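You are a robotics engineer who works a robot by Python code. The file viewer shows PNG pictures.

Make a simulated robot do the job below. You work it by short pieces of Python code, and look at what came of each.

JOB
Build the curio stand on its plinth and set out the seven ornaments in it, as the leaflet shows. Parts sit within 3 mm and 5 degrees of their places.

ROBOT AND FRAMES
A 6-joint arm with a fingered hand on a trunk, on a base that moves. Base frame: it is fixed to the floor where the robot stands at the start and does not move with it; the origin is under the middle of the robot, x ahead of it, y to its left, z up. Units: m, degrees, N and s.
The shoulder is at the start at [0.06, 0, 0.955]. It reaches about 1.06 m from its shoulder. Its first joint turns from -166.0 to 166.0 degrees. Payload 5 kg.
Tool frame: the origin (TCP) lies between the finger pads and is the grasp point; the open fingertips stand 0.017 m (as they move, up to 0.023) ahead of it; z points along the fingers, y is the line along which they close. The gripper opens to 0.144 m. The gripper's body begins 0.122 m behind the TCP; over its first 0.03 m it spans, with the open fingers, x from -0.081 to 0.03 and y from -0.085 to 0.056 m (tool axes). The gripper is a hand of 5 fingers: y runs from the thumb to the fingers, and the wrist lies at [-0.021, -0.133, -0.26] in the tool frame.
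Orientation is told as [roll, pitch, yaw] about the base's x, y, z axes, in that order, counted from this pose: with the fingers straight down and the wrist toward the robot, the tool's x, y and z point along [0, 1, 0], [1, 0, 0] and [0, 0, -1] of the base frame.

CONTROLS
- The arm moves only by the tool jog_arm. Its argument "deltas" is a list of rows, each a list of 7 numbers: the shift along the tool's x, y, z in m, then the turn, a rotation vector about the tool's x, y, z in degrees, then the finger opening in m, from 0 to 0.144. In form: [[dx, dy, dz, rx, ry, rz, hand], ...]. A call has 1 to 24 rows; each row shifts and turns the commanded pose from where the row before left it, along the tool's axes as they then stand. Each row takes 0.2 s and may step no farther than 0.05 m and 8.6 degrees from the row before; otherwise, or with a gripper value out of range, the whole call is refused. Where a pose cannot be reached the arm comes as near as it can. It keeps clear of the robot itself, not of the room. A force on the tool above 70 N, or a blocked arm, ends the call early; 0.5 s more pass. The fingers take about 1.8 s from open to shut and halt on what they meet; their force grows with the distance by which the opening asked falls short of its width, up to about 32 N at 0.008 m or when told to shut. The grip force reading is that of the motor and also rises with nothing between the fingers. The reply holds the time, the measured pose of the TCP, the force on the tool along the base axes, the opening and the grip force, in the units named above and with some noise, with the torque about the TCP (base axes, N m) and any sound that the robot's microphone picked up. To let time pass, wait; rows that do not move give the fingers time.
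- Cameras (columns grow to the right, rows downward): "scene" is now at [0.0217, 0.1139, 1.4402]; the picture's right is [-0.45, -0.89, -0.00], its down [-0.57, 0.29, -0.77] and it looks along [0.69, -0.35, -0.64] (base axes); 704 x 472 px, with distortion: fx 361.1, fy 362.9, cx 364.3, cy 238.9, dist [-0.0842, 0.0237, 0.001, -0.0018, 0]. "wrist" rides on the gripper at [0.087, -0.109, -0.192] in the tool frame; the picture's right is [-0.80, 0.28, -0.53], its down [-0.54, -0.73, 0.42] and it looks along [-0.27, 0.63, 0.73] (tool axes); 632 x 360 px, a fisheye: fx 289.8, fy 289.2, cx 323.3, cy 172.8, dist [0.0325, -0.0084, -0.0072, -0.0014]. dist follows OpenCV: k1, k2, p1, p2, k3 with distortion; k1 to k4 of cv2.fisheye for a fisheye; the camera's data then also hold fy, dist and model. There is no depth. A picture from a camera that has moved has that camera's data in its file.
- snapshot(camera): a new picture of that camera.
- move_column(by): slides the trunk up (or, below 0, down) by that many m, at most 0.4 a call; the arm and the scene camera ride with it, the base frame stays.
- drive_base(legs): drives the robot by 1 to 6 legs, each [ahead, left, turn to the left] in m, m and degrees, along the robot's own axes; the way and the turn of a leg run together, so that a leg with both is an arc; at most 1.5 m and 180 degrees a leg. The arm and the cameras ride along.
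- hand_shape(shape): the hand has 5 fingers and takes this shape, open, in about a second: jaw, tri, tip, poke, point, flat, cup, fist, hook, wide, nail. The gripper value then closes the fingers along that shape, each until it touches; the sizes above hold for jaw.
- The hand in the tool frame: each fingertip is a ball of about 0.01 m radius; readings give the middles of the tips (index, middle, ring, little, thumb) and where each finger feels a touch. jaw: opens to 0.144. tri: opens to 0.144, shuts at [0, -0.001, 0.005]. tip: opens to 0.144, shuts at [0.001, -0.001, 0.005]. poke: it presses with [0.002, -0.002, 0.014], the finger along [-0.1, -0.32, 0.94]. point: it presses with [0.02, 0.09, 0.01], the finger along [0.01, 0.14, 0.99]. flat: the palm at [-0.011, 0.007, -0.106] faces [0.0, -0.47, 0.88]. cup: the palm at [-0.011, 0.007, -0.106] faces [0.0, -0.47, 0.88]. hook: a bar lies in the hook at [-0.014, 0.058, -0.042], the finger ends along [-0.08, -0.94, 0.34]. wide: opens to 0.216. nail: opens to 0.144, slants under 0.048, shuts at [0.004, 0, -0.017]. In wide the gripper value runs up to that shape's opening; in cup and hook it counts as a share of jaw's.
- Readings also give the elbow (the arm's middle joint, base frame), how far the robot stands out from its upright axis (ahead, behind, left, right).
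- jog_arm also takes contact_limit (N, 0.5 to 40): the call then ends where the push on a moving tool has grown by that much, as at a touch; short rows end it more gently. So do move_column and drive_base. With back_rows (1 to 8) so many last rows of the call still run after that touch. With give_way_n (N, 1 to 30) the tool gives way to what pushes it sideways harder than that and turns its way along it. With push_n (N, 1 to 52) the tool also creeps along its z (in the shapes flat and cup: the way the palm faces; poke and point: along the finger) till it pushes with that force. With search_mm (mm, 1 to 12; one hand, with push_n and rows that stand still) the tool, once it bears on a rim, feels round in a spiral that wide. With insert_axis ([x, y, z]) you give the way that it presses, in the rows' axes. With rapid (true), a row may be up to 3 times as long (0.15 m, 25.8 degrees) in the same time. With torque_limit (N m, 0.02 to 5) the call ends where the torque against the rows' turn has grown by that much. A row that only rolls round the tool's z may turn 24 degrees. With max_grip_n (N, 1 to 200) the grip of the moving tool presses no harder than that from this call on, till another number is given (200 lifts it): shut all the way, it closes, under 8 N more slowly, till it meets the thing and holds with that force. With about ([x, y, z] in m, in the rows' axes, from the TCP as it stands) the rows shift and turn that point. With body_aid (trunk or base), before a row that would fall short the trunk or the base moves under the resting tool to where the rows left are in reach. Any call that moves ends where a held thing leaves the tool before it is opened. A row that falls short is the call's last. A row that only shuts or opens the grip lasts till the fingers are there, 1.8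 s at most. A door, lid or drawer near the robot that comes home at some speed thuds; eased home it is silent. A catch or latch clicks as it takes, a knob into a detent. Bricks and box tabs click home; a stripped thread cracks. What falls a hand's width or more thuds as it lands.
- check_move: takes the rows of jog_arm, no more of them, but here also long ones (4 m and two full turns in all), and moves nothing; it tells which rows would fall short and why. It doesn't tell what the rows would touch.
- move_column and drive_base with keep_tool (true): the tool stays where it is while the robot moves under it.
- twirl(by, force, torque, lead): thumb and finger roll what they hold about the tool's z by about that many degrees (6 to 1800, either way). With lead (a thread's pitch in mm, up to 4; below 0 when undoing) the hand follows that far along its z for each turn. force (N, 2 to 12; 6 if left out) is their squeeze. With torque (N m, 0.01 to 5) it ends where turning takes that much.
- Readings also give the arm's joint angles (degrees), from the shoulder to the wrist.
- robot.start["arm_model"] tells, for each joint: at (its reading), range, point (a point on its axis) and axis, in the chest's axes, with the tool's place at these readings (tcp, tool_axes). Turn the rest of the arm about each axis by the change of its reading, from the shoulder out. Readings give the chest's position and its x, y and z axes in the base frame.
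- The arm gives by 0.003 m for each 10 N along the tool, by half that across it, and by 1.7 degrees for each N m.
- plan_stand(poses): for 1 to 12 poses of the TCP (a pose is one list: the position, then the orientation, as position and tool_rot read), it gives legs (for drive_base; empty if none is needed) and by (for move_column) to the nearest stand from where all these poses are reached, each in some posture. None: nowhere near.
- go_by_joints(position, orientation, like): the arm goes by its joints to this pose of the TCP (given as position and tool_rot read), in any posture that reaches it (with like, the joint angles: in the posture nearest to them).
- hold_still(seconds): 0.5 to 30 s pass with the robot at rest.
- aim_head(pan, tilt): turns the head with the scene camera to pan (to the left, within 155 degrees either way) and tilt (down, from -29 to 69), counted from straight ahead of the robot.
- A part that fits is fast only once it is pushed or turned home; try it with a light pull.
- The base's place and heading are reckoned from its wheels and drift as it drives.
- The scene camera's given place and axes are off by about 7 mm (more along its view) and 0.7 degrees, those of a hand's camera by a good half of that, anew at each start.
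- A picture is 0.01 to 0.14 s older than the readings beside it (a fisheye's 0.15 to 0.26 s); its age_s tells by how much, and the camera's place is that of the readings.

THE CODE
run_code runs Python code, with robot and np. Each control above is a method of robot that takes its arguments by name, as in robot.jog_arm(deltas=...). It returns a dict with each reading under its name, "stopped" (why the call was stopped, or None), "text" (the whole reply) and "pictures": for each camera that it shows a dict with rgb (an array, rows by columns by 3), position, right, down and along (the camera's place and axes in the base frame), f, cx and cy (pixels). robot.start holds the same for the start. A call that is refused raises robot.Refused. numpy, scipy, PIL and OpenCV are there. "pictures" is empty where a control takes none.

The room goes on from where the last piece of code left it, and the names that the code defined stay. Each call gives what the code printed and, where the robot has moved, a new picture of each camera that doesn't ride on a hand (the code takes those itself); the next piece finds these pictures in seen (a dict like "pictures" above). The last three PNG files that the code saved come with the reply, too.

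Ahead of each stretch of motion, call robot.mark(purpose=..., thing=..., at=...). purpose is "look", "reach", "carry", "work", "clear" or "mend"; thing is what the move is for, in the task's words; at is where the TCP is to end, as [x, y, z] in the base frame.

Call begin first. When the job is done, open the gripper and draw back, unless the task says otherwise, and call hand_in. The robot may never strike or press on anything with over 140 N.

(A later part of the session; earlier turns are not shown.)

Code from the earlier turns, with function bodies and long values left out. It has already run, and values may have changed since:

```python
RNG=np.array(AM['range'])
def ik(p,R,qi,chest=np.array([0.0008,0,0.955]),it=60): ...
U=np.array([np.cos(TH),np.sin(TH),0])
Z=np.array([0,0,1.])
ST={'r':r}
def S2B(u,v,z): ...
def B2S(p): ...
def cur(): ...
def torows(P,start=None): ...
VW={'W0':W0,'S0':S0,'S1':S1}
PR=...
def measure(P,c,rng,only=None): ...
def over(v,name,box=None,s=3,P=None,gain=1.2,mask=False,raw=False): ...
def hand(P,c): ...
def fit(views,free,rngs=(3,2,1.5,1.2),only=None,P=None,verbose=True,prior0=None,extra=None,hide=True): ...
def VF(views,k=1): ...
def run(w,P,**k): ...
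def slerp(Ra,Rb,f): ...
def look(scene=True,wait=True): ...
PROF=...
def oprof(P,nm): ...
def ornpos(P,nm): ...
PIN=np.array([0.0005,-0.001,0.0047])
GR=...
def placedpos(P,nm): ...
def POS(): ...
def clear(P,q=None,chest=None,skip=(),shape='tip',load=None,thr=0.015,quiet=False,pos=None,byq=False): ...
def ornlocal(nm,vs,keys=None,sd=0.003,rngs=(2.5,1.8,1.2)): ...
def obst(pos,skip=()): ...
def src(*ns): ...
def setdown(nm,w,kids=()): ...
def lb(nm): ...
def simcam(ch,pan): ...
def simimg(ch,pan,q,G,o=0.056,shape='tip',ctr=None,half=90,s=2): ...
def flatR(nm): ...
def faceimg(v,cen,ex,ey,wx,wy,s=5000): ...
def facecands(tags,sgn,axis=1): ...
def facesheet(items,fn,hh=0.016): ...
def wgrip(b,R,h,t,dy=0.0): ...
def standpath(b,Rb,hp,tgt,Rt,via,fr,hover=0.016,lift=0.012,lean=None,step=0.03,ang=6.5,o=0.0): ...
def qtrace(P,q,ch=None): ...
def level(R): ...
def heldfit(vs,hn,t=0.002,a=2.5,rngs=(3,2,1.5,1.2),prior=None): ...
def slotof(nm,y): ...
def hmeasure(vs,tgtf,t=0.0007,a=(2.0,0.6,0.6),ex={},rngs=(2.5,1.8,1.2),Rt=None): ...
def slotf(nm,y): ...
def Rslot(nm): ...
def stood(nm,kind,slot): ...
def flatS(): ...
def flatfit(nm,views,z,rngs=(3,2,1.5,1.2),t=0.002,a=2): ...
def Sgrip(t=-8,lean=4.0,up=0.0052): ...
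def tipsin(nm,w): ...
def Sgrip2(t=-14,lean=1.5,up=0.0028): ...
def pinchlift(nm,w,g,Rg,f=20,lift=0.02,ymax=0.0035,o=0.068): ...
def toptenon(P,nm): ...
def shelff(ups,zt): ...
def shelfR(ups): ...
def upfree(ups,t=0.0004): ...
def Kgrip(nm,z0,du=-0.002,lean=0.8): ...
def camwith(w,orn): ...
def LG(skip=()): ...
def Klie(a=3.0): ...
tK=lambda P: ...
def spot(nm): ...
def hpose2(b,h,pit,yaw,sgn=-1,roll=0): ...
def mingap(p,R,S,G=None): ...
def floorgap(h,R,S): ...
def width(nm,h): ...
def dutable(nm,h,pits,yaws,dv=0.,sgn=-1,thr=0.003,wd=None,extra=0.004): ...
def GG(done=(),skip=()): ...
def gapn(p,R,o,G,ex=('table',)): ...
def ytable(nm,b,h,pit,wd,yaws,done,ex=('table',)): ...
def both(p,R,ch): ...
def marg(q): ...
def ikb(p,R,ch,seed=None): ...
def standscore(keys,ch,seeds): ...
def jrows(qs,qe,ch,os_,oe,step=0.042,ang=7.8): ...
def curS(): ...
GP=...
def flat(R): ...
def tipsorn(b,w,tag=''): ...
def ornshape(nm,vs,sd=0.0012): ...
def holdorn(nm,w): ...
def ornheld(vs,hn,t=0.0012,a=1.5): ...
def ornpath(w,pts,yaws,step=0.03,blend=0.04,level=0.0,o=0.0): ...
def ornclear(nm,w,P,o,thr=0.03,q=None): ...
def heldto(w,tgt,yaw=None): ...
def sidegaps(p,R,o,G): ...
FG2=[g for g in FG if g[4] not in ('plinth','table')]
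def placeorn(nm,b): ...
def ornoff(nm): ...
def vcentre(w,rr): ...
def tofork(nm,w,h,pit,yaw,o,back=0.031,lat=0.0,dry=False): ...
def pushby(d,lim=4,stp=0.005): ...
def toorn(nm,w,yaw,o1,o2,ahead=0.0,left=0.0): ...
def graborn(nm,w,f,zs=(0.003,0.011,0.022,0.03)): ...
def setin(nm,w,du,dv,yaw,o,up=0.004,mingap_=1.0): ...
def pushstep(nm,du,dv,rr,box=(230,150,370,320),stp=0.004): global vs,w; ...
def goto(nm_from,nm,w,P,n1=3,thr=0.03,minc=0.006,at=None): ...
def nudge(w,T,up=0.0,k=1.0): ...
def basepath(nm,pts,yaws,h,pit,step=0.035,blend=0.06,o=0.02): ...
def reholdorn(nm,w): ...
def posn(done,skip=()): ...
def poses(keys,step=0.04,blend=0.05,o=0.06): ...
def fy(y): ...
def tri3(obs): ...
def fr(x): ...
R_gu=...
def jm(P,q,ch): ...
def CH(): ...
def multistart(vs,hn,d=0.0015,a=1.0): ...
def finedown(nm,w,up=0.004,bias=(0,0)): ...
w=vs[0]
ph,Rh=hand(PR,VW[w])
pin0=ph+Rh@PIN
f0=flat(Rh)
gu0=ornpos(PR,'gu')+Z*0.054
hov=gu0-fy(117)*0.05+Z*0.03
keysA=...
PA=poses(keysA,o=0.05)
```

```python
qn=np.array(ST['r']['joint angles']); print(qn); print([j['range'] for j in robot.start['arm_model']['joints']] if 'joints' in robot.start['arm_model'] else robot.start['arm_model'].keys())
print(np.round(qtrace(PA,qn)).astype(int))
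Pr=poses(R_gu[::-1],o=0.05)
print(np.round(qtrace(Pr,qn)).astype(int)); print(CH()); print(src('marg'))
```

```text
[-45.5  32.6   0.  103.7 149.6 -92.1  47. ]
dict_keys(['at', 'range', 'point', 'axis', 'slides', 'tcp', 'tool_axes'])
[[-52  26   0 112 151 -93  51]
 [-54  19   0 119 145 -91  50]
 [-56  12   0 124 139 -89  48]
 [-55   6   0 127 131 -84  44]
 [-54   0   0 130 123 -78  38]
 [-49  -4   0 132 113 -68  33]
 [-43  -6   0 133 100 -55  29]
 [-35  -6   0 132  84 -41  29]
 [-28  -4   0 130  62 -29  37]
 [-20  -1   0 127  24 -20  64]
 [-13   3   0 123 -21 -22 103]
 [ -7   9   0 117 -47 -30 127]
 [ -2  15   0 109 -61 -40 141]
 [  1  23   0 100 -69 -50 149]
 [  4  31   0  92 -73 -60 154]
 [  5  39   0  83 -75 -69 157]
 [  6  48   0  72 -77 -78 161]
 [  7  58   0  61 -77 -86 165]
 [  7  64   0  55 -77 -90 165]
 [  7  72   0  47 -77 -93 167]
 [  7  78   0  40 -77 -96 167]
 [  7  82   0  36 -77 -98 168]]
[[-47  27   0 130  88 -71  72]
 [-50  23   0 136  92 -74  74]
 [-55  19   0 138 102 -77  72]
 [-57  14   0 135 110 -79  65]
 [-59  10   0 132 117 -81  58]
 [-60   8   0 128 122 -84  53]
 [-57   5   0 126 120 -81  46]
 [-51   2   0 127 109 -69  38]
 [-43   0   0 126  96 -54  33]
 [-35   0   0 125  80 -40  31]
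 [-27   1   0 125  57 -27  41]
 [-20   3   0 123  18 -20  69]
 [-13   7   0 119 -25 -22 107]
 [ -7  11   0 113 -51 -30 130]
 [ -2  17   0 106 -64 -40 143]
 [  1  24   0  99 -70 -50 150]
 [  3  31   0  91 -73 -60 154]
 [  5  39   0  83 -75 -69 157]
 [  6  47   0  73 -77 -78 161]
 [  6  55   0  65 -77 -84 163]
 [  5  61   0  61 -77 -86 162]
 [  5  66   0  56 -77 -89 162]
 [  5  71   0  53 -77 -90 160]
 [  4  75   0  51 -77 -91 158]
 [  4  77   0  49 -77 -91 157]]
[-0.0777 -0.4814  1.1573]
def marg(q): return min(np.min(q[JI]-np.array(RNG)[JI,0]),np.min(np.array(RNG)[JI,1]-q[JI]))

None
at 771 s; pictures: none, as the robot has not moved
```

```python
print(RNG)
qg=np.array([4,77,0,49,-77,-91,157.]); qc=np.array([-47,27,0,130,88,-71,72.])
for pit in (58,62,66,70):
  for yaw in (105,111,117,125):
    g,Rg=hpose2(ornpos(PR,'gu'),0.054,pit,yaw); print(pit,yaw,end=' '); q,b_,e_=clear([(g,Rg,0.045)],q=qg,thr=0.05,skip=('gu',))
  for yaw in (14,18,22,26):
    g,Rg=hpose2(spot('gu'),0.054,pit,yaw); print('   set',pit,yaw,end=' '); q,b_,e_=clear([(g,Rg,0.022),(g,Rg,0.034)],q=qc,thr=0.015,skip=('gu',))
```

```text
q4 63..63 q5 -77..-77 q6 -80..-80 q7 146..146 max step 0 | little/table 15@0, wristjoint/yB 19@0, wrist/yB 23@0, wristjoint/y4 24@0, wristjoint/yK4 24@0, wristjoint/yK4i 27@0, wrist/yK4 29@0, wrist/y4 29@0, wrist/yK4i 31@0, palm/table 31@0, thumb/plinth 32@0, ring/table 34@0, cam/red 35@0, thumb/y3 35@0, wristjoint/yK4b 36@0, cam/yK4i 36@0, wristjoint/y4t 37@0, forearm/yB 39@0, cam/yK4 39@0, thumb/table 40@0, wrist/yK4b 41@0, thumb/gourd 41@0, wrist/y4t 42@0, thumb/y2 42@0, forearm/yK4i 43@0, index/table 43@0, forearm/yK4 43@0, cam/yB 44@0
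62 117 n 1 ik err 0.0000 q end [  4  74   0  53 -80 -87 154] q4 52..52 q5 -79..-79 q6 -87..-87 q7 153..153 max step 0 | little/table 15@0, palm/table 31@0, thumb/plinth 33@0, ring/table 34@0, thumb/table 40@0, wristjoint/yB 40@0, thumb/y3 41@0, index/table 43@0, thumb/y2 45@0, wrist/yB 45@0, wristjoint/y4 45@0, wristjoint/yK4 45@0, forearm/yK4i 45@0, thumb/gourd 46@0, forearm/yB 46@0, wristjoint/yK4i 47@0, forearm/yK4 47@0, wrist/yK4 50@0, cam/yK4i 50@0
62 125 n 1 ik err 0.0000 q end [   3   85    0   32  -80 -100  167] q4 31..31 q5 -80..-80 q6 -99..-99 q7 166..166 max step 0 | little/table 15@0, palm/table 31@0, ring/table 34@0, thumb/plinth 34@0, thumb/table 40@0, forearm/yK4i 41@0, index/table 43@0, forearm/yB 45@0, forearm/yK4 45@0, thumb/y3 48@0, thumb/gourd 48@0, thumb/y2 49@0
   set 62 14 n 2 ik err 0.0000 q end [-49  30   0 121 104 -72  60] q4 120..120 q5 103..103 q6 -71..-71 q7 60..60 max step 0 | thumb/yU -1@1, index/yB 5@1, index/yA 8@1
   set 62 18 n 2 ik err 0.0000 q end [-47  28   0 123  97 -69  61] q4 123..123 q5 97..97 q6 -68..-68 q7 61..61 max step 0 | thumb/yU 1@1, index/yA 5@1, index/yB 6@1
   set 62 22 n 2 ik err 0.0000 q end [-45  27   0 126  90 -66  63] q4 126..126 q5 89..89 q6 -66..-66 q7 62..62 max step 0 | index/yA 2@1, thumb/yU 4@1, index/yB 6@1, index/blue 12@1, ring/yB 14@0
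   set 62 26 n 2 ik err 0.0000 q end [-43  26   0 129  82 -64  64] q4 128..128 q5 82..82 q6 -63..-63 q7 64..64 max step 0 | index/yA 0@1, thumb/yU 7@1, index/yB 7@1, index/blue 10@1, ring/yB 10@0, middle/yB 15@1
66 105 n 1 ik err 0.0000 q end [  5  67   0  70 -70 -78 143] q4 70..70 q5 -70..-70 q6 -78..-78 q7 142..142 max step 0 | wristjoint/yB 2@0, wristjoint/y4 7@0, wrist/yB 7@0, little/table 8@0, wrist/y4 12@0, wristjoint/yK4 13@0, wrist/yK4 17@0, wristjoint/yK4i 18@0, cam/yK4i 19@0, wristjoint/y4t 20@0, cam/yK4 21@0, wristjoint/yK4b 22@0, wrist/yK4i 22@0, palm/table 22@0, cam/yB 24@0, wrist/y4t 25@0, cam/red 25@0, wrist/yK4b 26@0, thumb/y3 28@0, ring/table 29@0, thumb/plinth 31@0, forearm/yB 34@0, thumb/gourd 37@0, cam/yK4b 37@0, cam/y4 39@0, forearm/yK4i 40@0, thumb/y2 40@0, forearm/yK4 40@0, thumb/table 40@0, index/table 43@0, cam/y4t 43@0, forearm/yK4b 44@0, wrist/green 45@0, forearm/y4 46@0, forearm/y4t 47@0, palm/yB 47@0, wristjoint/green 49@0
66 111 n 1 ik err 0.0000 q end [  5  72   0  61 -74 -84 150] q4 60..60 q5 -74..-74 q6 -84..-84 q7 149..149 max step 0 | little/table 8@0, palm/table 22@0, wristjoint/yB 24@0, wristjoint/y4 28@0, wrist/yB 28@0, ring/table 29@0, thumb/plinth 31@0, wristjoint/yK4 32@0, wrist/y4 33@0, cam/yK4i 33@0, thumb/y3 35@0, wristjoint/yK4i 36@0, wrist/yK4 36@0, cam/yK4 38@0, wrist/yK4i 40@0, thumb/table 40@0, cam/red 41@0, cam/yB 41@0, forearm/yB 41@0, thumb/gourd 41@0, wristjoint/y4t 41@0, wristjoint/yK4b 42@0, thumb/y2 42@0, index/table 43@0, forearm/yK4i 43@0, forearm/yK4 44@0, wrist/y4t 46@0, wrist/yK4b 47@0
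66 117 n 1 ik err 0.0000 q end [  4  77   0  49 -77 -91 157] q4 49..49 q5 -76..-76 q6 -91..-91 q7 157..157 max step 0 | little/table 8@0, palm/table 22@0, ring/table 29@0, thumb/plinth 32@0, thumb/table 40@0, thumb/y3 41@0, index/table 43@0, forearm/yB 44@0, forearm/yK4i 44@0, thumb/y2 45@0, wristjoint/yB 45@0, thumb/gourd 46@0, cam/yK4i 46@0, forearm/yK4 46@0, wristjoint/y4 49@0, wrist/yB 50@0
66 125 n 1 ik err 0.0109 q end [   4   91    0   22  -76 -104  172] q4 22..22 q5 -76..-76 q6 -104..-104 q7 172..172 max step 0 | little/table 8@0, palm/table 22@0, ring/table 29@0, thumb/plinth 34@0, forearm/yK4i 36@0, forearm/yB 36@0, forearm/yK4 37@0, thumb/table 40@0, index/table 43@0, forearm/yK4b 45@0, thumb/gourd 48@0, thumb/y3 48@0, thumb/y2 49@0
   set 66 14 n 2 ik err 0.0000 q end [-49  32   0 121 101 -75  68] q4 121..121 q5 101..101 q6 -75..-75 q7 67..67 max step 0 | thumb/yU -1@1, index/yB 5@1, index/yA 12@1, middle/yB 15@1
   set 66 18 n 2 ik err 0.0000 q end [-48  30   0 124  95 -73  69] q4 124..124 q5 94..94 q6 -72..-72 q7 69..69 max step 0 | thumb/yU 2@1, index/yB 6@1, index/yA 10@1, middle/yB 13@1, index/blue 15@1
   set 66 22 n 2 ik err 0.0000 q end [-46  29   0 127  88 -70  71] q4 126..126 q5 87..87 q6 -70..-70 q7 70..70 max step 0 | thumb/yU 4@1, index/yB 7@1, index/yA 7@1, index/blue 12@1, middle/yB 12@1, ring/yB 12@0
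   set 66 26 n 2 ik err 0.0000 q end [-44  28   0 129  80 -68  73] q4 129..129 q5 80..80 q6 -68..-68 q7 72..72 max step 0 | index/yA 5@1, thumb/yU 7@1, index/yB 7@1, index/blue 8@1, ring/yB 9@0, middle/yB 11@1
70 105 n 1 ik err 0.0000 q end [  5  70   0  68 -67 -82 145] q4 68..68 q5 -67..-67 q6 -82..-82 q7 145..145 max step 0 | little/table 2@0, wristjoint/y4 10@0, wristjoint/yB 11@0, palm/table 13@0, cam/yK4i 14@0, wrist/yB 15@0, wrist/y4 15@0, cam/yK4 18@0, cam/yB 21@0, wristjoint/yK4 23@0, ring/table 25@0, wrist/yK4 27@0, wristjoint/y4t 27@0, thumb/y3 29@0, cam/red 29@0, wristjoint/yK4i 29@0, wristjoint/yK4b 30@0, thumb/plinth 31@0, wrist/y4t 32@0, wrist/yK4i 33@0, wrist/yK4b 34@0, cam/y4 35@0, cam/yK4b 36@0, thumb/gourd 37@0, forearm/yB 37@0, thumb/y2 40@0, thumb/table 41@0, wristjoint/plinth 41@0, cam/y4t 42@0, forearm/yK4 42@0, forearm/yK4i 43@0, wrist/plinth 43@0, index/table 43@0, wrist/green 46@0, forearm/yK4b 46@0, middle/table 47@0, forearm/y4 48@0, wristjoint/green 49@0, forearm/y4t 49@0
70 111 n 1 ik err 0.0000 q end [  5  75   0  58 -71 -88 153] q4 58..58 q5 -71..-71 q6 -87..-87 q7 152..152 max step 0 | little/table 2@0, palm/table 13@0, ring/table 25@0, cam/yK4i 28@0, wristjoint/yB 30@0, wristjoint/y4 31@0, thumb/plinth 31@0, cam/yK4 34@0, wrist/yB 35@0, thumb/y3 36@0, wrist/y4 36@0, cam/yB 39@0, forearm/yB 40@0, wristjoint/yK4 40@0, thumb/table 41@0, thumb/gourd 41@0, thumb/y2 42@0, index/table 43@0, wrist/yK4 45@0, forearm/yK4i 45@0, cam/red 45@0, wristjoint/yK4i 45@0, forearm/yK4 46@0, middle/table 47@0, wristjoint/y4t 48@0, wristjoint/yK4b 50@0, wrist/yK4i 50@0
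70 117 n 1 ik err 0.0000 q end [  5  81   0  46 -73 -95 161] q4 45..45 q5 -73..-73 q6 -94..-94 q7 161..161 max step 0 | little/table 2@0, palm/table 13@0, ring/table 25@0, thumb/plinth 32@0, thumb/table 41@0, forearm/yB 41@0, thumb/y3 42@0, index/table 43@0, cam/yK4i 43@0, forearm/yK4i 44@0, forearm/yK4 45@0, thumb/y2 45@0, thumb/gourd 46@0, middle/table 47@0, cam/yK4 47@0
70 125 n 1 ik err 0.0583 q end [   4   94    0   19  -73 -107  172] q4 19..19 q5 -72..-72 q6 -106..-106 q7 172..172 max step 0 | little/table 2@0, palm/table 13@0, ring/table 25@0, forearm/yB 32@0, forearm/yK4i 33@0, thumb/plinth 34@0, forearm/yK4 35@0, thumb/table 41@0, forearm/yK4b 41@0, index/table 43@0, forearm/y4 45@0, forearm/y4t 46@0, middle/table 47@0, thumb/gourd 48@0, thumb/y3 48@0, thumb/y2 49@0
   set 70 14 n 2 ik err 0.0000 q end [-49  34   0 122 100 -79  75] q4 121..121 q5 99..99 q6 -79..-79 q7 75..75 max step 0 | thumb/yU -1@1, index/yB 6@1, middle/yB 12@1
   set 70 18 n 2 ik err 0.0000 q end [-48  33   0 124  93 -77  77] q4 124..124 q5 92..92 q6 -76..-76 q7 76..76 max step 0 | thumb/yU 2@1, index/yB 6@1, middle/yB 10@1, ring/yB 14@0, index/blue 15@1
   set 70 22 n 2 ik err 0.0000 q end [-46  31   0 127  86 -75  79] q4 127..127 q5 85..85 q6 -75..-75 q7 78..78 max step 0 | thumb/yU 5@1, index/yB 7@1, middle/yB 9@1, index/blue 11@1, ring/yB 11@0, index/yA 13@1, ring/yS 15@0
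   set 70 26 n 2 ik err 0.0000 q end [-44  30   0 130  79 -73  80] q4 129..129 q5 78..78 q6 -73..-73 q7 80..80 max step 0 | thumb/yU 7@1, index/blue 7@1, index/yB 7@1, middle/yB 8@1, ring/yB 8@0, index/yA 10@1, ring/yS 12@0
at 771 s; pictures: none, as the robot has not moved
```

```python
def refine(P,q,start,mx=13):
    out=[]; prev=start+(P[0][2],); 
    for x in P:
        q1,e=ik(x[0],x[1],q,CH(),80); n=int(np.ceil(np.abs(q1-q).max()/mx))
        for a in np.arange(1,n+1)/max(n,1) if n>1 else [1.0]:
            out.append((prev[0]+(x[0]-prev[0])*a,slerp(prev[1],x[1],a),prev[2]+(x[2]-prev[2])*a))
        prev=x; q=q1
    return out
ph,Rh=hand(PR,VW[w]); f0=flat(Rh)
P0=[(ph-f0*0.006,Rh,0.012),(ph-f0*0.022+Z*0.001,Rh,0.012),(ph-f0*0.045+Z*0.004,Rh,0.016),(ph-f0*0.058+Z*0.008,Rh,0.02)]
q1,best,em=clear(P0,thr=0.02)
hov=gu0-fy(114)*0.042+Z*0.022+U*0.002
keysA=[(pin0-f0*0.058+Z*0.008,49,-20),(S2B(0.43,-0.29,1.09),55,-5),(S2B(0.46,-0.27,1.19),63,15),(S2B(0.57,-0.26,1.21),68,45),(S2B(0.66,-0.31,1.19),68,80),(S2B(0.68,-0.335,1.08),66,106),(S2B(0.672,-0.35,0.98),66,113),(hov,66,114)]
PA=poses(keysA,o=0.05); PA=[(p,R,min(0.05,0.02+0.006*(i+1))) for i,(p,R,o) in enumerate(PA)]
PA=refine(PA,q1,P0[-1][:2],mx=16)
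q,best,em=clear(PA,q=q1,thr=0.06)
print(np.round(qtrace(PA,q1)).astype(int))
```

```text
n 4 ik err 0.0000 q end [-51  28   0 109 155 -95  51] q4 104..109 q5 150..154 q6 -95..-92 q7 47..51 max step 2 | thumb/blue 4@0, index/blue 5@0, thumb/yB 7@0, index/yB 11@0, thumb/yA 17@0
n 29 ik err 0.0000 q end [  7  77   0  46 -77 -92 161] q4 46..133 q5 -77..151 q6 -94..-24 q7 33..165 max step 17 | thumb/gu 24@28, index/gu 26@28, little/table 30@28, thumb/yA 43@0, palm/table 44@28, thumb/y3 51@28, ring/table 51@28, thumb/yB 55@0, index/yA 56@0, thumb/gold 58@1, little/gold 58@11, thumb/plinth 59@28
[[-52  25   0 112 152 -94  51]
 [-55  18   0 118 146 -92  50]
 [-56  12   0 123 140 -90  48]
 [-55   6   0 127 132 -85  45]
 [-54   1   0 130 124 -80  40]
 [-51  -3   0 132 114 -71  36]
 [-45  -5   0 133 101 -59  33]
 [-38  -5   0 133  86 -47  34]
 [-35  -4   0 133  76 -41  37]
 [-31  -3   0 132  66 -35  41]
 [-27  -2   0 131  52 -31  48]
 [-24  -1   0 129  37 -27  59]
 [-21   0   0 128  25 -25  68]
 [-19   1   0 127  12 -24  78]
 [-17   3   0 126   0 -25  88]
 [-13   5   0 124 -18 -26 103]
 [-10   7   0 121 -31 -29 115]
 [ -7  10   0 118 -42 -33 124]
 [ -5  13   0 114 -50 -37 132]
 [ -1  20   0 106 -62 -46 143]
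 [  2  27   0  97 -68 -55 151]
 [  4  35   0  88 -72 -64 155]
 [  5  43   0  78 -75 -73 159]
 [  6  53   0  67 -77 -81 163]
 [  7  60   0  59 -77 -87 165]
 [  7  66   0  53 -77 -90 165]
 [  7  72   0  48 -77 -92 165]
 [  7  75   0  47 -77 -92 162]
 [  7  77   0  46 -77 -92 161]]
at 771 s; pictures: none, as the robot has not moved
```

```python
robot.mark(purpose='clear',thing='blue jar',at=[float(x) for x in P0[-1][0]])
r=run(w,P0)
vs=look(); w=vs[0]; ornlocal('blue',vs); print(np.round(ornoff('blue')*1e3,1))
over(w,'a.png',box=(160,100,360,320),s=4,raw=True,gain=1.7)
```

```text
t 772.6 stop None S [ 0.4455 -0.303   1.0208] rot [49.5, 0.1, -104.5] F [-0.2, -0.1, 0.2] T [0.0, 0.02, -0.02] open 0.017 grip 0.1 q [-51.3, 28.5, 0.0, 109.0, 154.5, -95.4, 51.7]
    {"joints allow a turn about the tool's z of": [20.0, -110.0]}
W250:735/0.33 extra  
   scores [450, 450] corr [-4.1  1.1 -0.8  0.8 -0.9 -0.5]
W250:18/0.18 S250:0/0.00 extra  bluex -1.5±0.4, bluey 1.0±0.7
[-1.8  1.9  0.1]
at 773 s; pictures: scene, a.png
```

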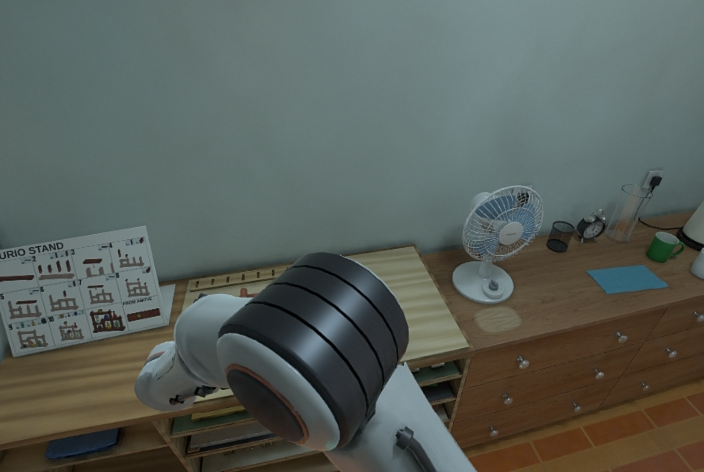

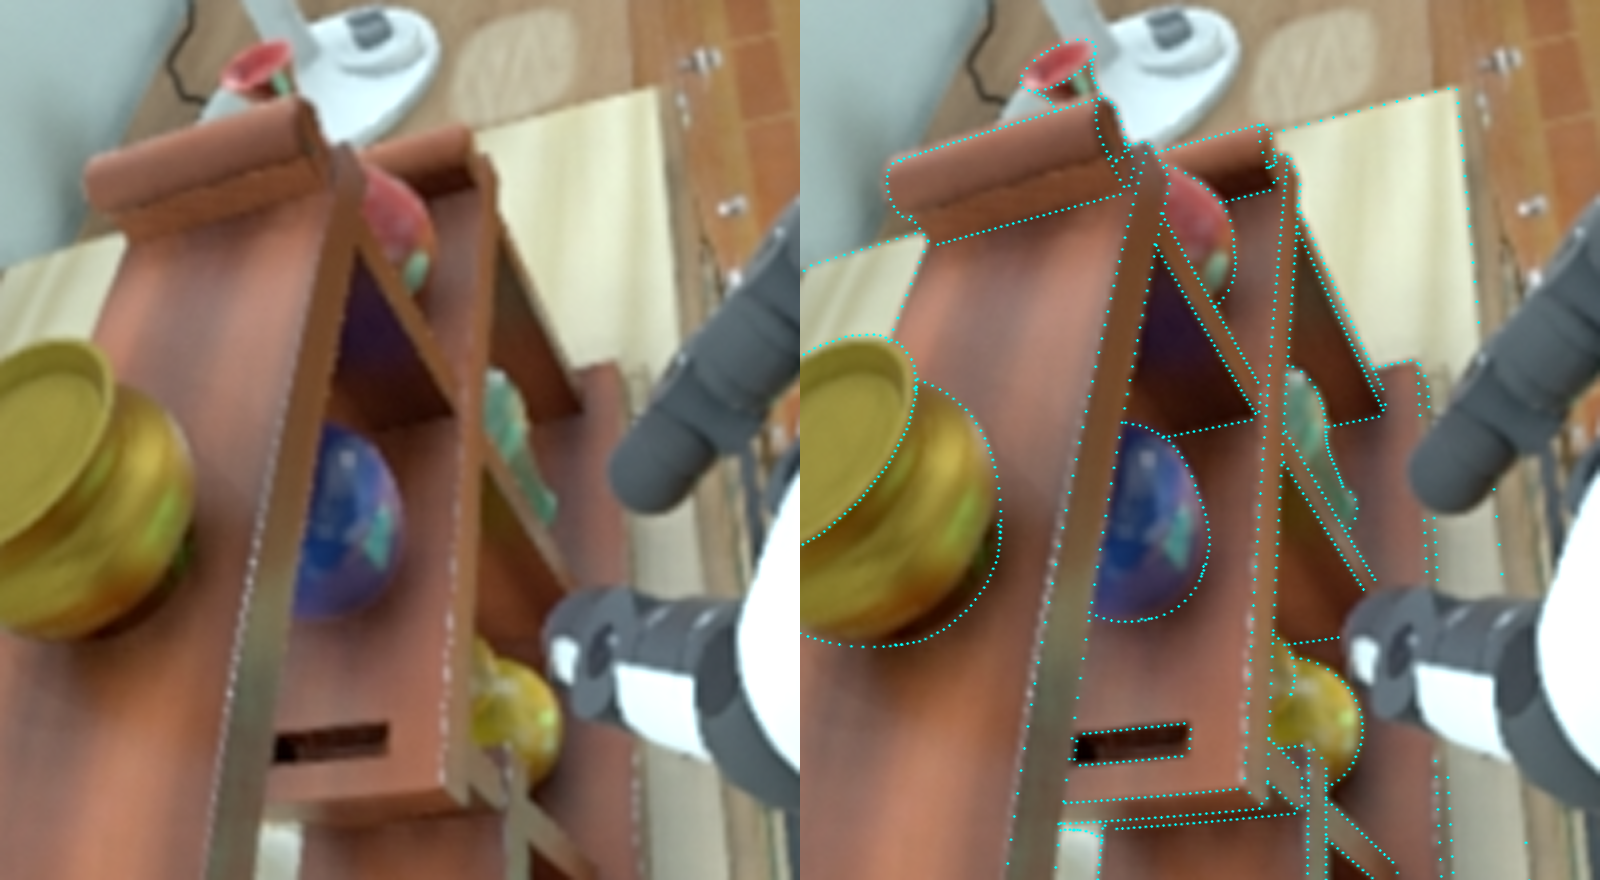

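```python
over(w,'a.png',box=(222,190,292,275),s=10,raw=True,gain=2.2)
m=measure(PR,VW[w],1.5,lambda t:t=='blue'); print({k:(v.shape if hasattr(v,'shape') else v) for k,v in m.items() if not isinstance(v,list)})
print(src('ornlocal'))
```

```text
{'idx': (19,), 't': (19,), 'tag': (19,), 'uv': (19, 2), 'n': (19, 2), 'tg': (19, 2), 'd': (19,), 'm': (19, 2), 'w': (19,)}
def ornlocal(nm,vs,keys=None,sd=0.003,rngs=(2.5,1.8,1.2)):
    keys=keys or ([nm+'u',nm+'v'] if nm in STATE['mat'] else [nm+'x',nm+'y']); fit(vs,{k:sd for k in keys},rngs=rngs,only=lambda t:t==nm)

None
at 773 s; pictures: a.png
```

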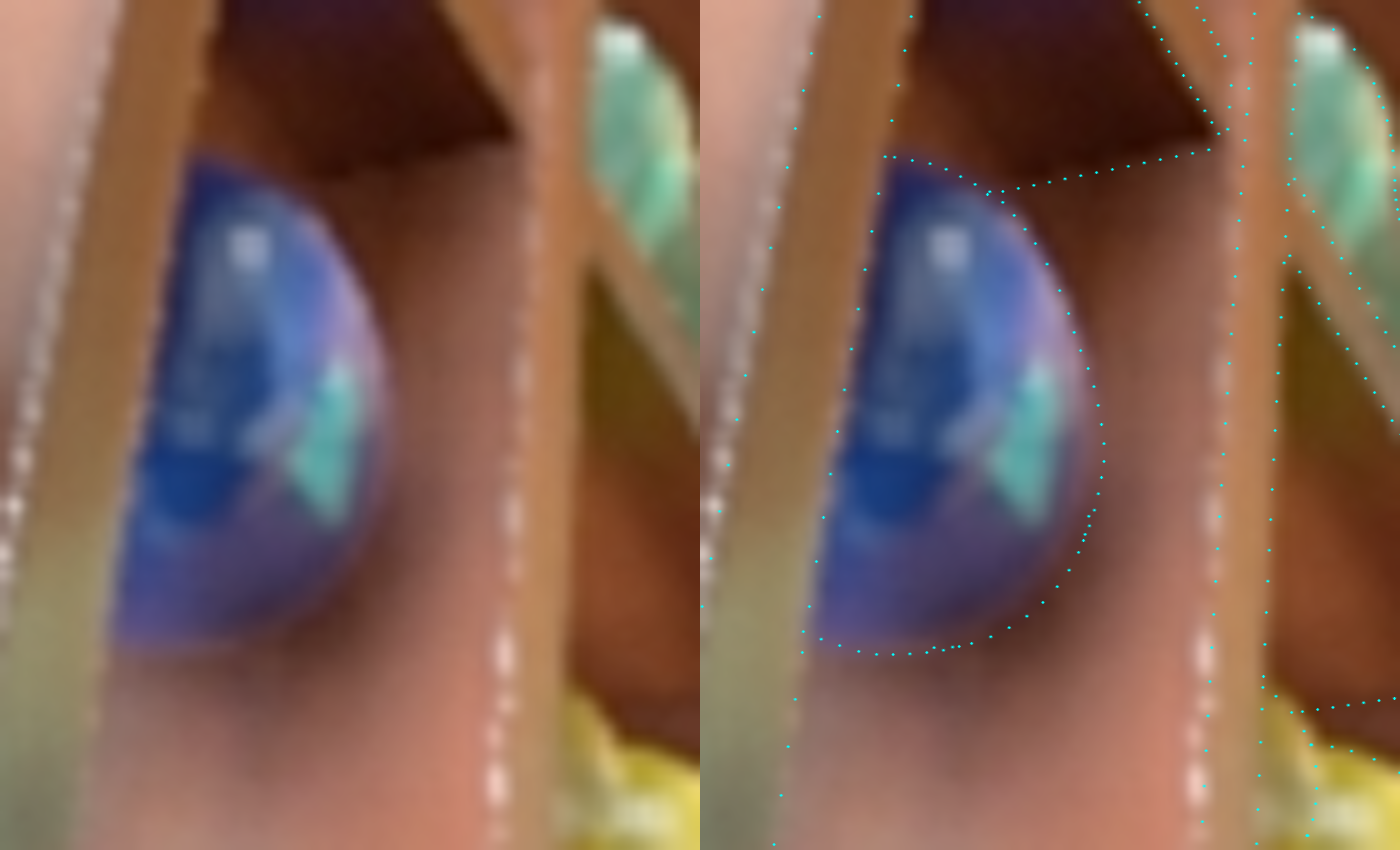

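```python
ph,Rh=hand(PR,VW[w]); qn=np.array(ST['r']['joint angles'])
keysA[0]=(ph+Rh@PIN,49.3,-20)
PA=poses(keysA,o=0.05); PA=[(p,R,min(0.05,0.02+0.006*(i+1))) for i,(p,R,o) in enumerate(PA)]
PA=refine(PA,qn,(ph,Rh),mx=16)
q,best,em=clear(PA,thr=0.045)
rows=torows(PA,start=(ph,Rh)); print(len(rows))
# check in two chunks (second as one long row + rest)
print(robot.check_move(deltas=rows[:24])['text'][:200])
rows2=torows(PA[::2][:23]+[PA[-1]],start=(ph,Rh)); print(robot.check_move(deltas=rows2)['text'][:300])
```

```text
n 29 ik err 0.0000 q end [  7  77   0  46 -77 -92 161] q4 46..133 q5 -77..151 q6 -94..-24 q7 33..165 max step 17 | thumb/gu 24@28, index/gu 26@28, little/table 30@28, thumb/yA 43@0, palm/table 44@28
29
every row is in reach
fingertips at the last pose, as now bent (base frame): [[0.722, -0.259, 1.086], [0.722, -0.335, 1.104], [0.725, -0.355, 1.086], [0.728, -0.371, 1.076], [0.685, -0.274, 1.085]]
every row is in reach
fingertips at the last pose, as now bent (base frame): [[0.703, -0.271, 0.915], [0.717, -0.346, 0.932], [0.723, -0.365, 0.915], [0.729, -0.38, 0.905], [0.669, -0.292, 0.914]]
at 773 s; pictures: scene
```

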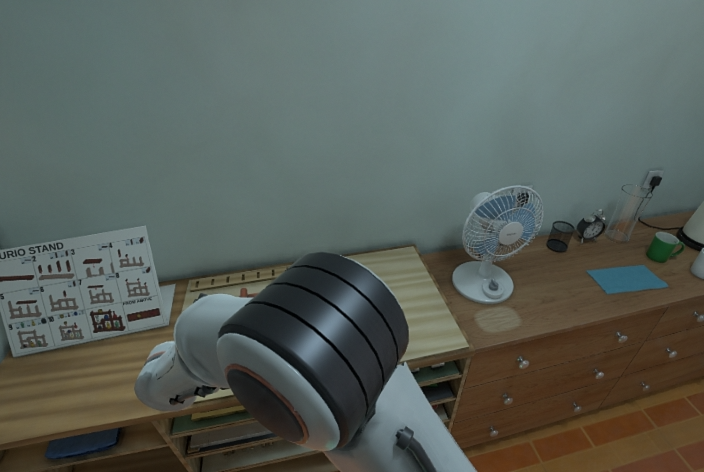

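```python
gG,RG=hpose2(ornpos(PR,'gu'),0.054,66,115)
robot.mark(purpose='reach',thing='white vase',at=[float(x) for x in gG])
r=run(w,PA[:24])
vs=look(); w=vs[0]
over(w,'a.png',gain=1.3)
ph,Rh=hand(PR,VW[w]); print(np.round(B2S(ph-PA[23][0])*1e3,1))
```

```text
t 778.9 stop None S [ 0.6793 -0.3311  1.0869] rot [66.0, 0.1, 19.2] F [0.4, -0.2, 0.6] T [0.0, 0.03, 0.03] open 0.0472 grip 0.1 q [5.7, 52.5, 0.0, 66.9, -77.1, -80.8, 163.1]
    {"joints allow a turn about the tool's z of": [10.0, -50.0]}
W251:326/0.34 extra  
   scores [220, 223] corr [-0.9  4.6  1.6 -2.4 -1.7  0.4]
[ 1.2  1.1 -0.5]
at 779 s; pictures: scene, a.png
```

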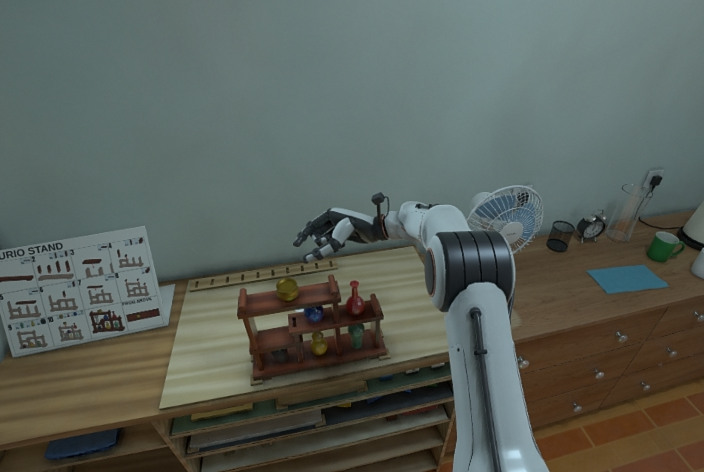

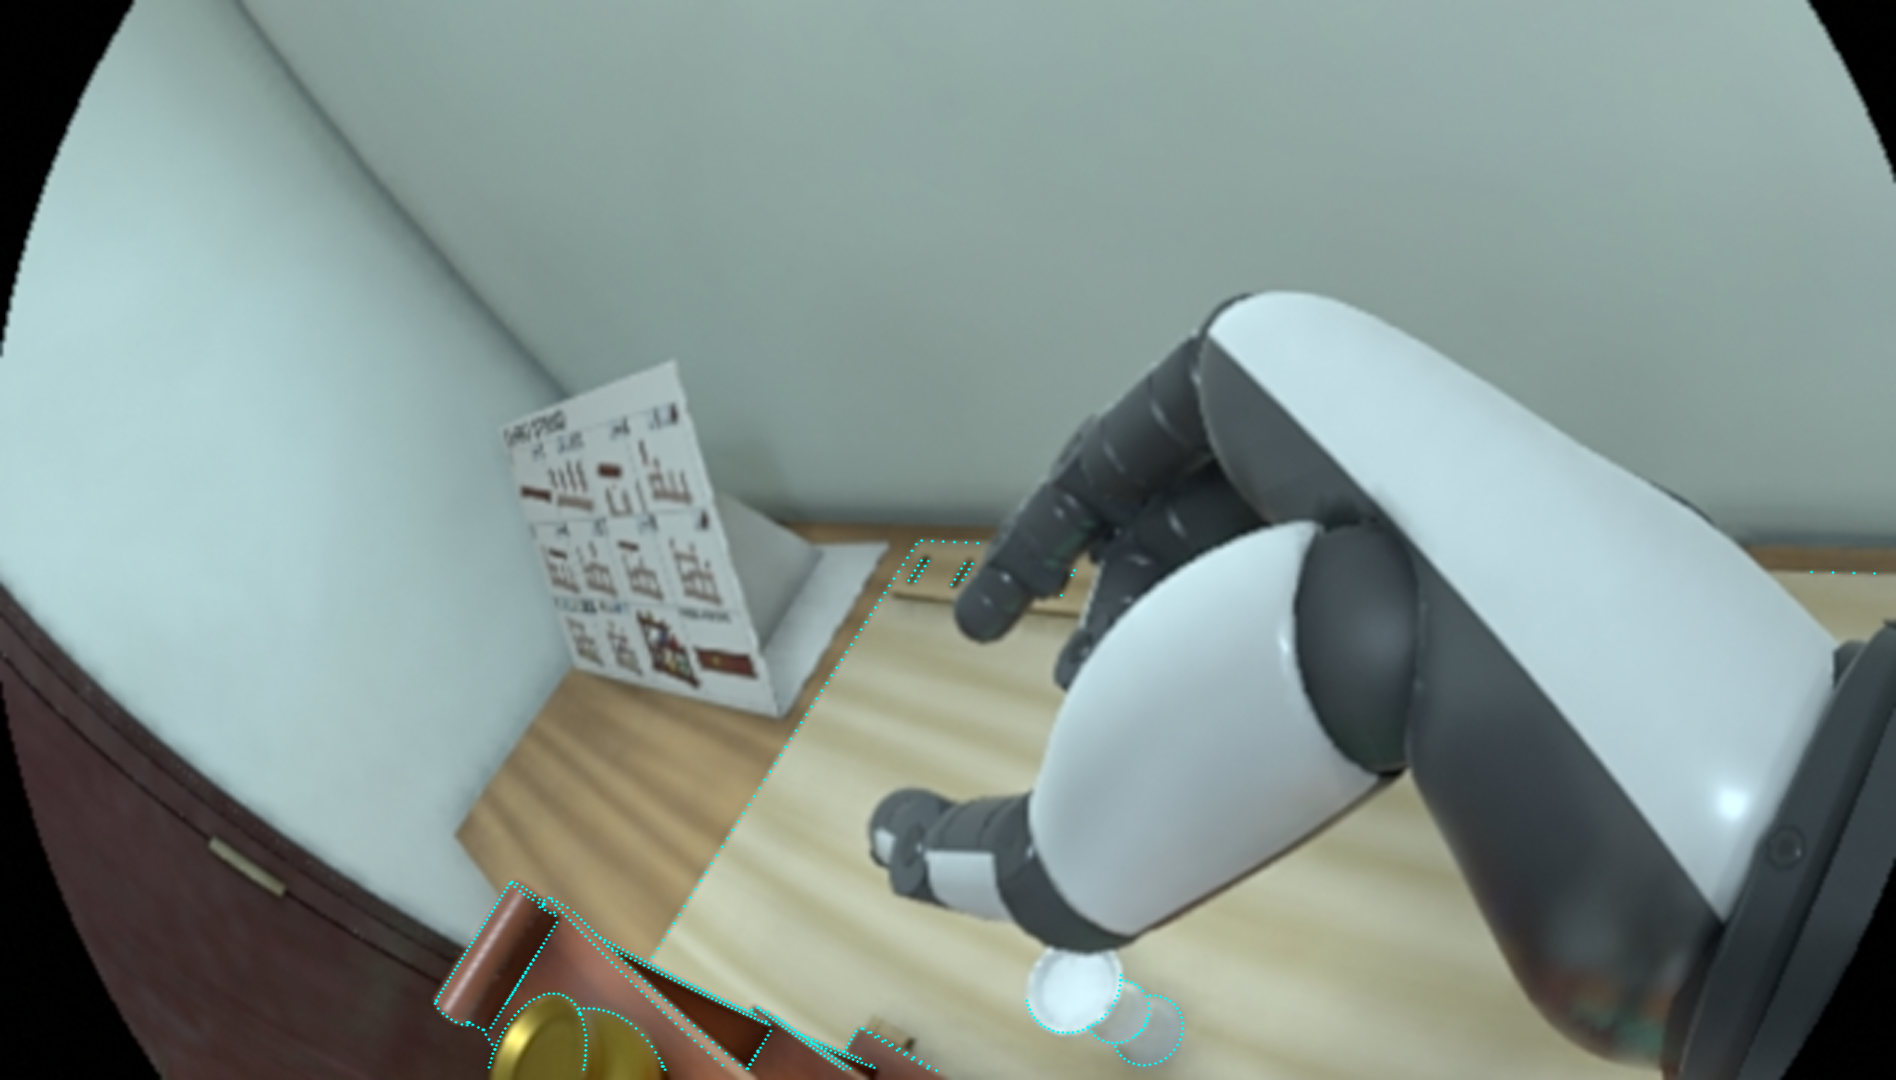

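```python
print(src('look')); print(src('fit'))
sv=vs[1]
import copy
keep=dict(PR)
fit([sv],{},rngs=(2,1.5,1.2)) if False else None
over(sv,'a.png',box=(230,265,400,395),s=6,raw=True,gain=2.0)
```

```text
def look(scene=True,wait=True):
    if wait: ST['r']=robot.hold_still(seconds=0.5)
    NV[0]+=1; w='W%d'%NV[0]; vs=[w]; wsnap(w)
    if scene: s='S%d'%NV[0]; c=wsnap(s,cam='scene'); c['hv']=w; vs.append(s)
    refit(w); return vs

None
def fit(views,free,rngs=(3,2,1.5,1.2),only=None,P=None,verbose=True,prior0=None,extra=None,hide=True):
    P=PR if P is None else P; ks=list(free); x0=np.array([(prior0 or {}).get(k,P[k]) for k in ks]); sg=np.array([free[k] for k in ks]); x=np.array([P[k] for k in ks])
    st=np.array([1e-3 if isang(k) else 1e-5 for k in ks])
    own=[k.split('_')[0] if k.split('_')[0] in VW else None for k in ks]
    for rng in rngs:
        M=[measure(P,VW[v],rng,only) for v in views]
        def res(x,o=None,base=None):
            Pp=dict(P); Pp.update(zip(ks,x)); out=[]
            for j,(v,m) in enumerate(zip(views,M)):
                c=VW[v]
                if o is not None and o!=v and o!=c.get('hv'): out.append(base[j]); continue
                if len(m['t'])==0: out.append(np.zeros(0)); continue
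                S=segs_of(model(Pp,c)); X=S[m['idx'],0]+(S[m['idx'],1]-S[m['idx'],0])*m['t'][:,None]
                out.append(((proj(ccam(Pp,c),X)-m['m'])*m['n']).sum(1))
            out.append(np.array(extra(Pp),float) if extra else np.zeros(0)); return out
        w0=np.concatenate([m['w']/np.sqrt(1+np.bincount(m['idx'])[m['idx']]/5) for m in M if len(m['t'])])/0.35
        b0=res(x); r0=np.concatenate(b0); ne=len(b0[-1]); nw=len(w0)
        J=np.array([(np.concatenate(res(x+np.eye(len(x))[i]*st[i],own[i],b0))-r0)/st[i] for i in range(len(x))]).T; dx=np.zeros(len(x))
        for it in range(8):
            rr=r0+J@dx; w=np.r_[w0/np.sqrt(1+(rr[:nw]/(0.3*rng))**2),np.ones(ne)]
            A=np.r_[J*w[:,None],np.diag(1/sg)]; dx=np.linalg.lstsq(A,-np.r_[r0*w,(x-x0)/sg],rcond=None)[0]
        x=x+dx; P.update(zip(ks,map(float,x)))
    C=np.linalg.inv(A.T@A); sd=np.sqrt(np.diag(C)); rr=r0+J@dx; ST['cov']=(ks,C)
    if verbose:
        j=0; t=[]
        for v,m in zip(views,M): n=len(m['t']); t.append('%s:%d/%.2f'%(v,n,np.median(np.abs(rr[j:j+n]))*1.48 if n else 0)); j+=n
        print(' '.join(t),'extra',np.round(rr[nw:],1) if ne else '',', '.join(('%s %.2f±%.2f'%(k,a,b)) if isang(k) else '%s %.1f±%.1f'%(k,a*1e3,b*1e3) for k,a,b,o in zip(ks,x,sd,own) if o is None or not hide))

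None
at 779 s; pictures: none, as the robot has not moved
```

```python
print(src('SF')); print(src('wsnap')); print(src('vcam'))
fit([sv],VF([sv]),rngs=(2.5,1.8,1.2),only=lambda t:t not in GR,hide=False)
Pc=dict(PR)
for nm in ('blue','gold','red','green','gourd','black'):
    fit([sv],{nm+'x':0.0015,nm+'y':0.003},rngs=(1.5,1.2),only=lambda t:t==nm,P=Pc); print('   ',nm,'stored',np.round(ornoff(nm)*1e3,1),'scene',np.round(B2S(placedpos(Pc,nm)-spot(nm))*1e3,1))
over(sv,'a.png',box=(230,265,400,395),s=5,raw=True,gain=2.0,P=Pc)
```

```text
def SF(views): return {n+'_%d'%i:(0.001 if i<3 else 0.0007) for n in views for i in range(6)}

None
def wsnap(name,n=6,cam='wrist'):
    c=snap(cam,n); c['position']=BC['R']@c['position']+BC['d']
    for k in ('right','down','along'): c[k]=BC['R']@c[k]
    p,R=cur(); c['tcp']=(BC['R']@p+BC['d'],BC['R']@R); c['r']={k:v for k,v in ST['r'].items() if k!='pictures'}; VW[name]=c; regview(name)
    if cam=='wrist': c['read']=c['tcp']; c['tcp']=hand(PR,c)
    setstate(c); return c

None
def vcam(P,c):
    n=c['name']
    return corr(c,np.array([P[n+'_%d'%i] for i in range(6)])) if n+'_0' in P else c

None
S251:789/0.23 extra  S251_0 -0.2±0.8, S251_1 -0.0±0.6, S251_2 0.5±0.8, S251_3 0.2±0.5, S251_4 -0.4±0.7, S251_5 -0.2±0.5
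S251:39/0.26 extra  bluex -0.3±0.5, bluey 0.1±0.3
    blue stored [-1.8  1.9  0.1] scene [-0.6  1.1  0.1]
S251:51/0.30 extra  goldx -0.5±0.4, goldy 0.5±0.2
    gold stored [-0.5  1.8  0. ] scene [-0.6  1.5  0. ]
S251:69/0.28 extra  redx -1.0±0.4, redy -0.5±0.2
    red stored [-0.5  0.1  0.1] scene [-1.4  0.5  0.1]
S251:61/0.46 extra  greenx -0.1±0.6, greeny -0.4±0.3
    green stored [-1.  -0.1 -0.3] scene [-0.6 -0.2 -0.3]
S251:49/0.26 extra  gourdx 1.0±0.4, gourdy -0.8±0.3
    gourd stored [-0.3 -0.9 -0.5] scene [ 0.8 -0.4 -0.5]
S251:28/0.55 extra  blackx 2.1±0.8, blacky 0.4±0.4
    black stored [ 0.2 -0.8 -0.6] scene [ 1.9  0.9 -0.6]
at 779 s; pictures: a.png
```

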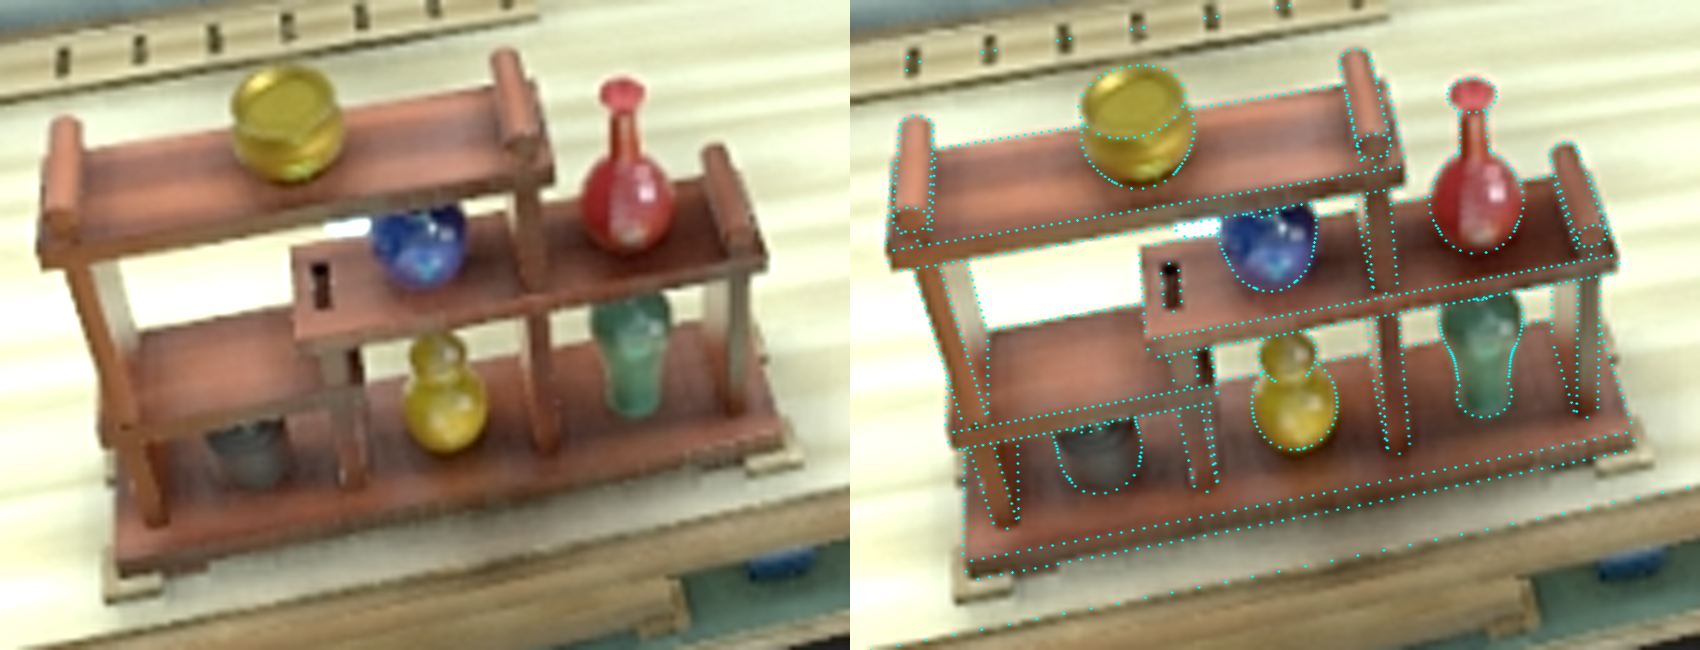

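```python
PR['bluex'],PR['bluey']=-0.0007,0.0003
ornlocal('gu',[w])
ph,Rh=hand(PR,VW[w]); gu0=ornpos(PR,'gu')+Z*0.054
hov=gu0-fy(114)*0.042+Z*0.016+U*0.001
PB=poses([(ph+Rh@PIN,66,104),(S2B(0.672,-0.35,0.98),66,112),(hov,66,114.5)],o=0.05,step=0.035)
q,best,em=clear(PB,thr=0.05); print(np.round(qtrace(PB,np.array(ST['r']['joint angles']))).astype(int))
assert min(v[0] for v in best.values())>0.018
r=run(w,PB)
vs=look(); w=vs[0]; ornlocal('gu',[w]); T=tipsorn(ornpos(PR,'gu'),w)
over(w,'a.png',gain=1.2)
```

```text
W251:46/0.24 extra  guu 639.7±0.2, guv -308.6±0.2
n 7 ik err 0.0000 q end [  7  78   0  45 -77 -93 161] q4 44..64 q5 -77..-76 q6 -92..-82 q7 161..163 max step 4 | thumb/gu 23@5, little/table 24@6, index/gu 27@6, palm/table 38@6, ring/table 45@6, thumb/y3 50@6
[[  6  55   0  64 -77 -82 163]
 [  6  60   0  60 -77 -85 163]
 [  7  65   0  56 -77 -88 163]
 [  7  69   0  52 -77 -90 164]
 [  7  73   0  48 -77 -92 163]
 [  7  77   0  46 -77 -92 162]
 [  7  78   0  45 -77 -93 161]]
t 781.3 stop None S [ 0.6591 -0.3448  0.9111] rot [66.2, -0.2, 30.1] F [0.6, 0.3, 0.0] T [-0.02, -0.04, 0.01] open 0.0472 grip 0.1 q [7.0, 78.2, 0.0, 45.5, -76.7, -92.8, 161.0]
    {"joints allow a turn about the tool's z of": [10.0, -10.0]}
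W252:847/0.44 extra  
   scores [553, 553] corr [-0.5  2.1  0.1 -0.4  0.3  0.3]
W252:92/0.32 extra  guu 639.2±0.1, guv -307.9±0.1
 tips (ahead,left,up) index, thumb [[-41.9, -36.2, 68.1], [-42.6, 35.4, 69.3]] mid [-42.3  -0.4  68.7] None [0.28, 0.21, -0.04]
at 782 s; pictures: scene, a.png
```

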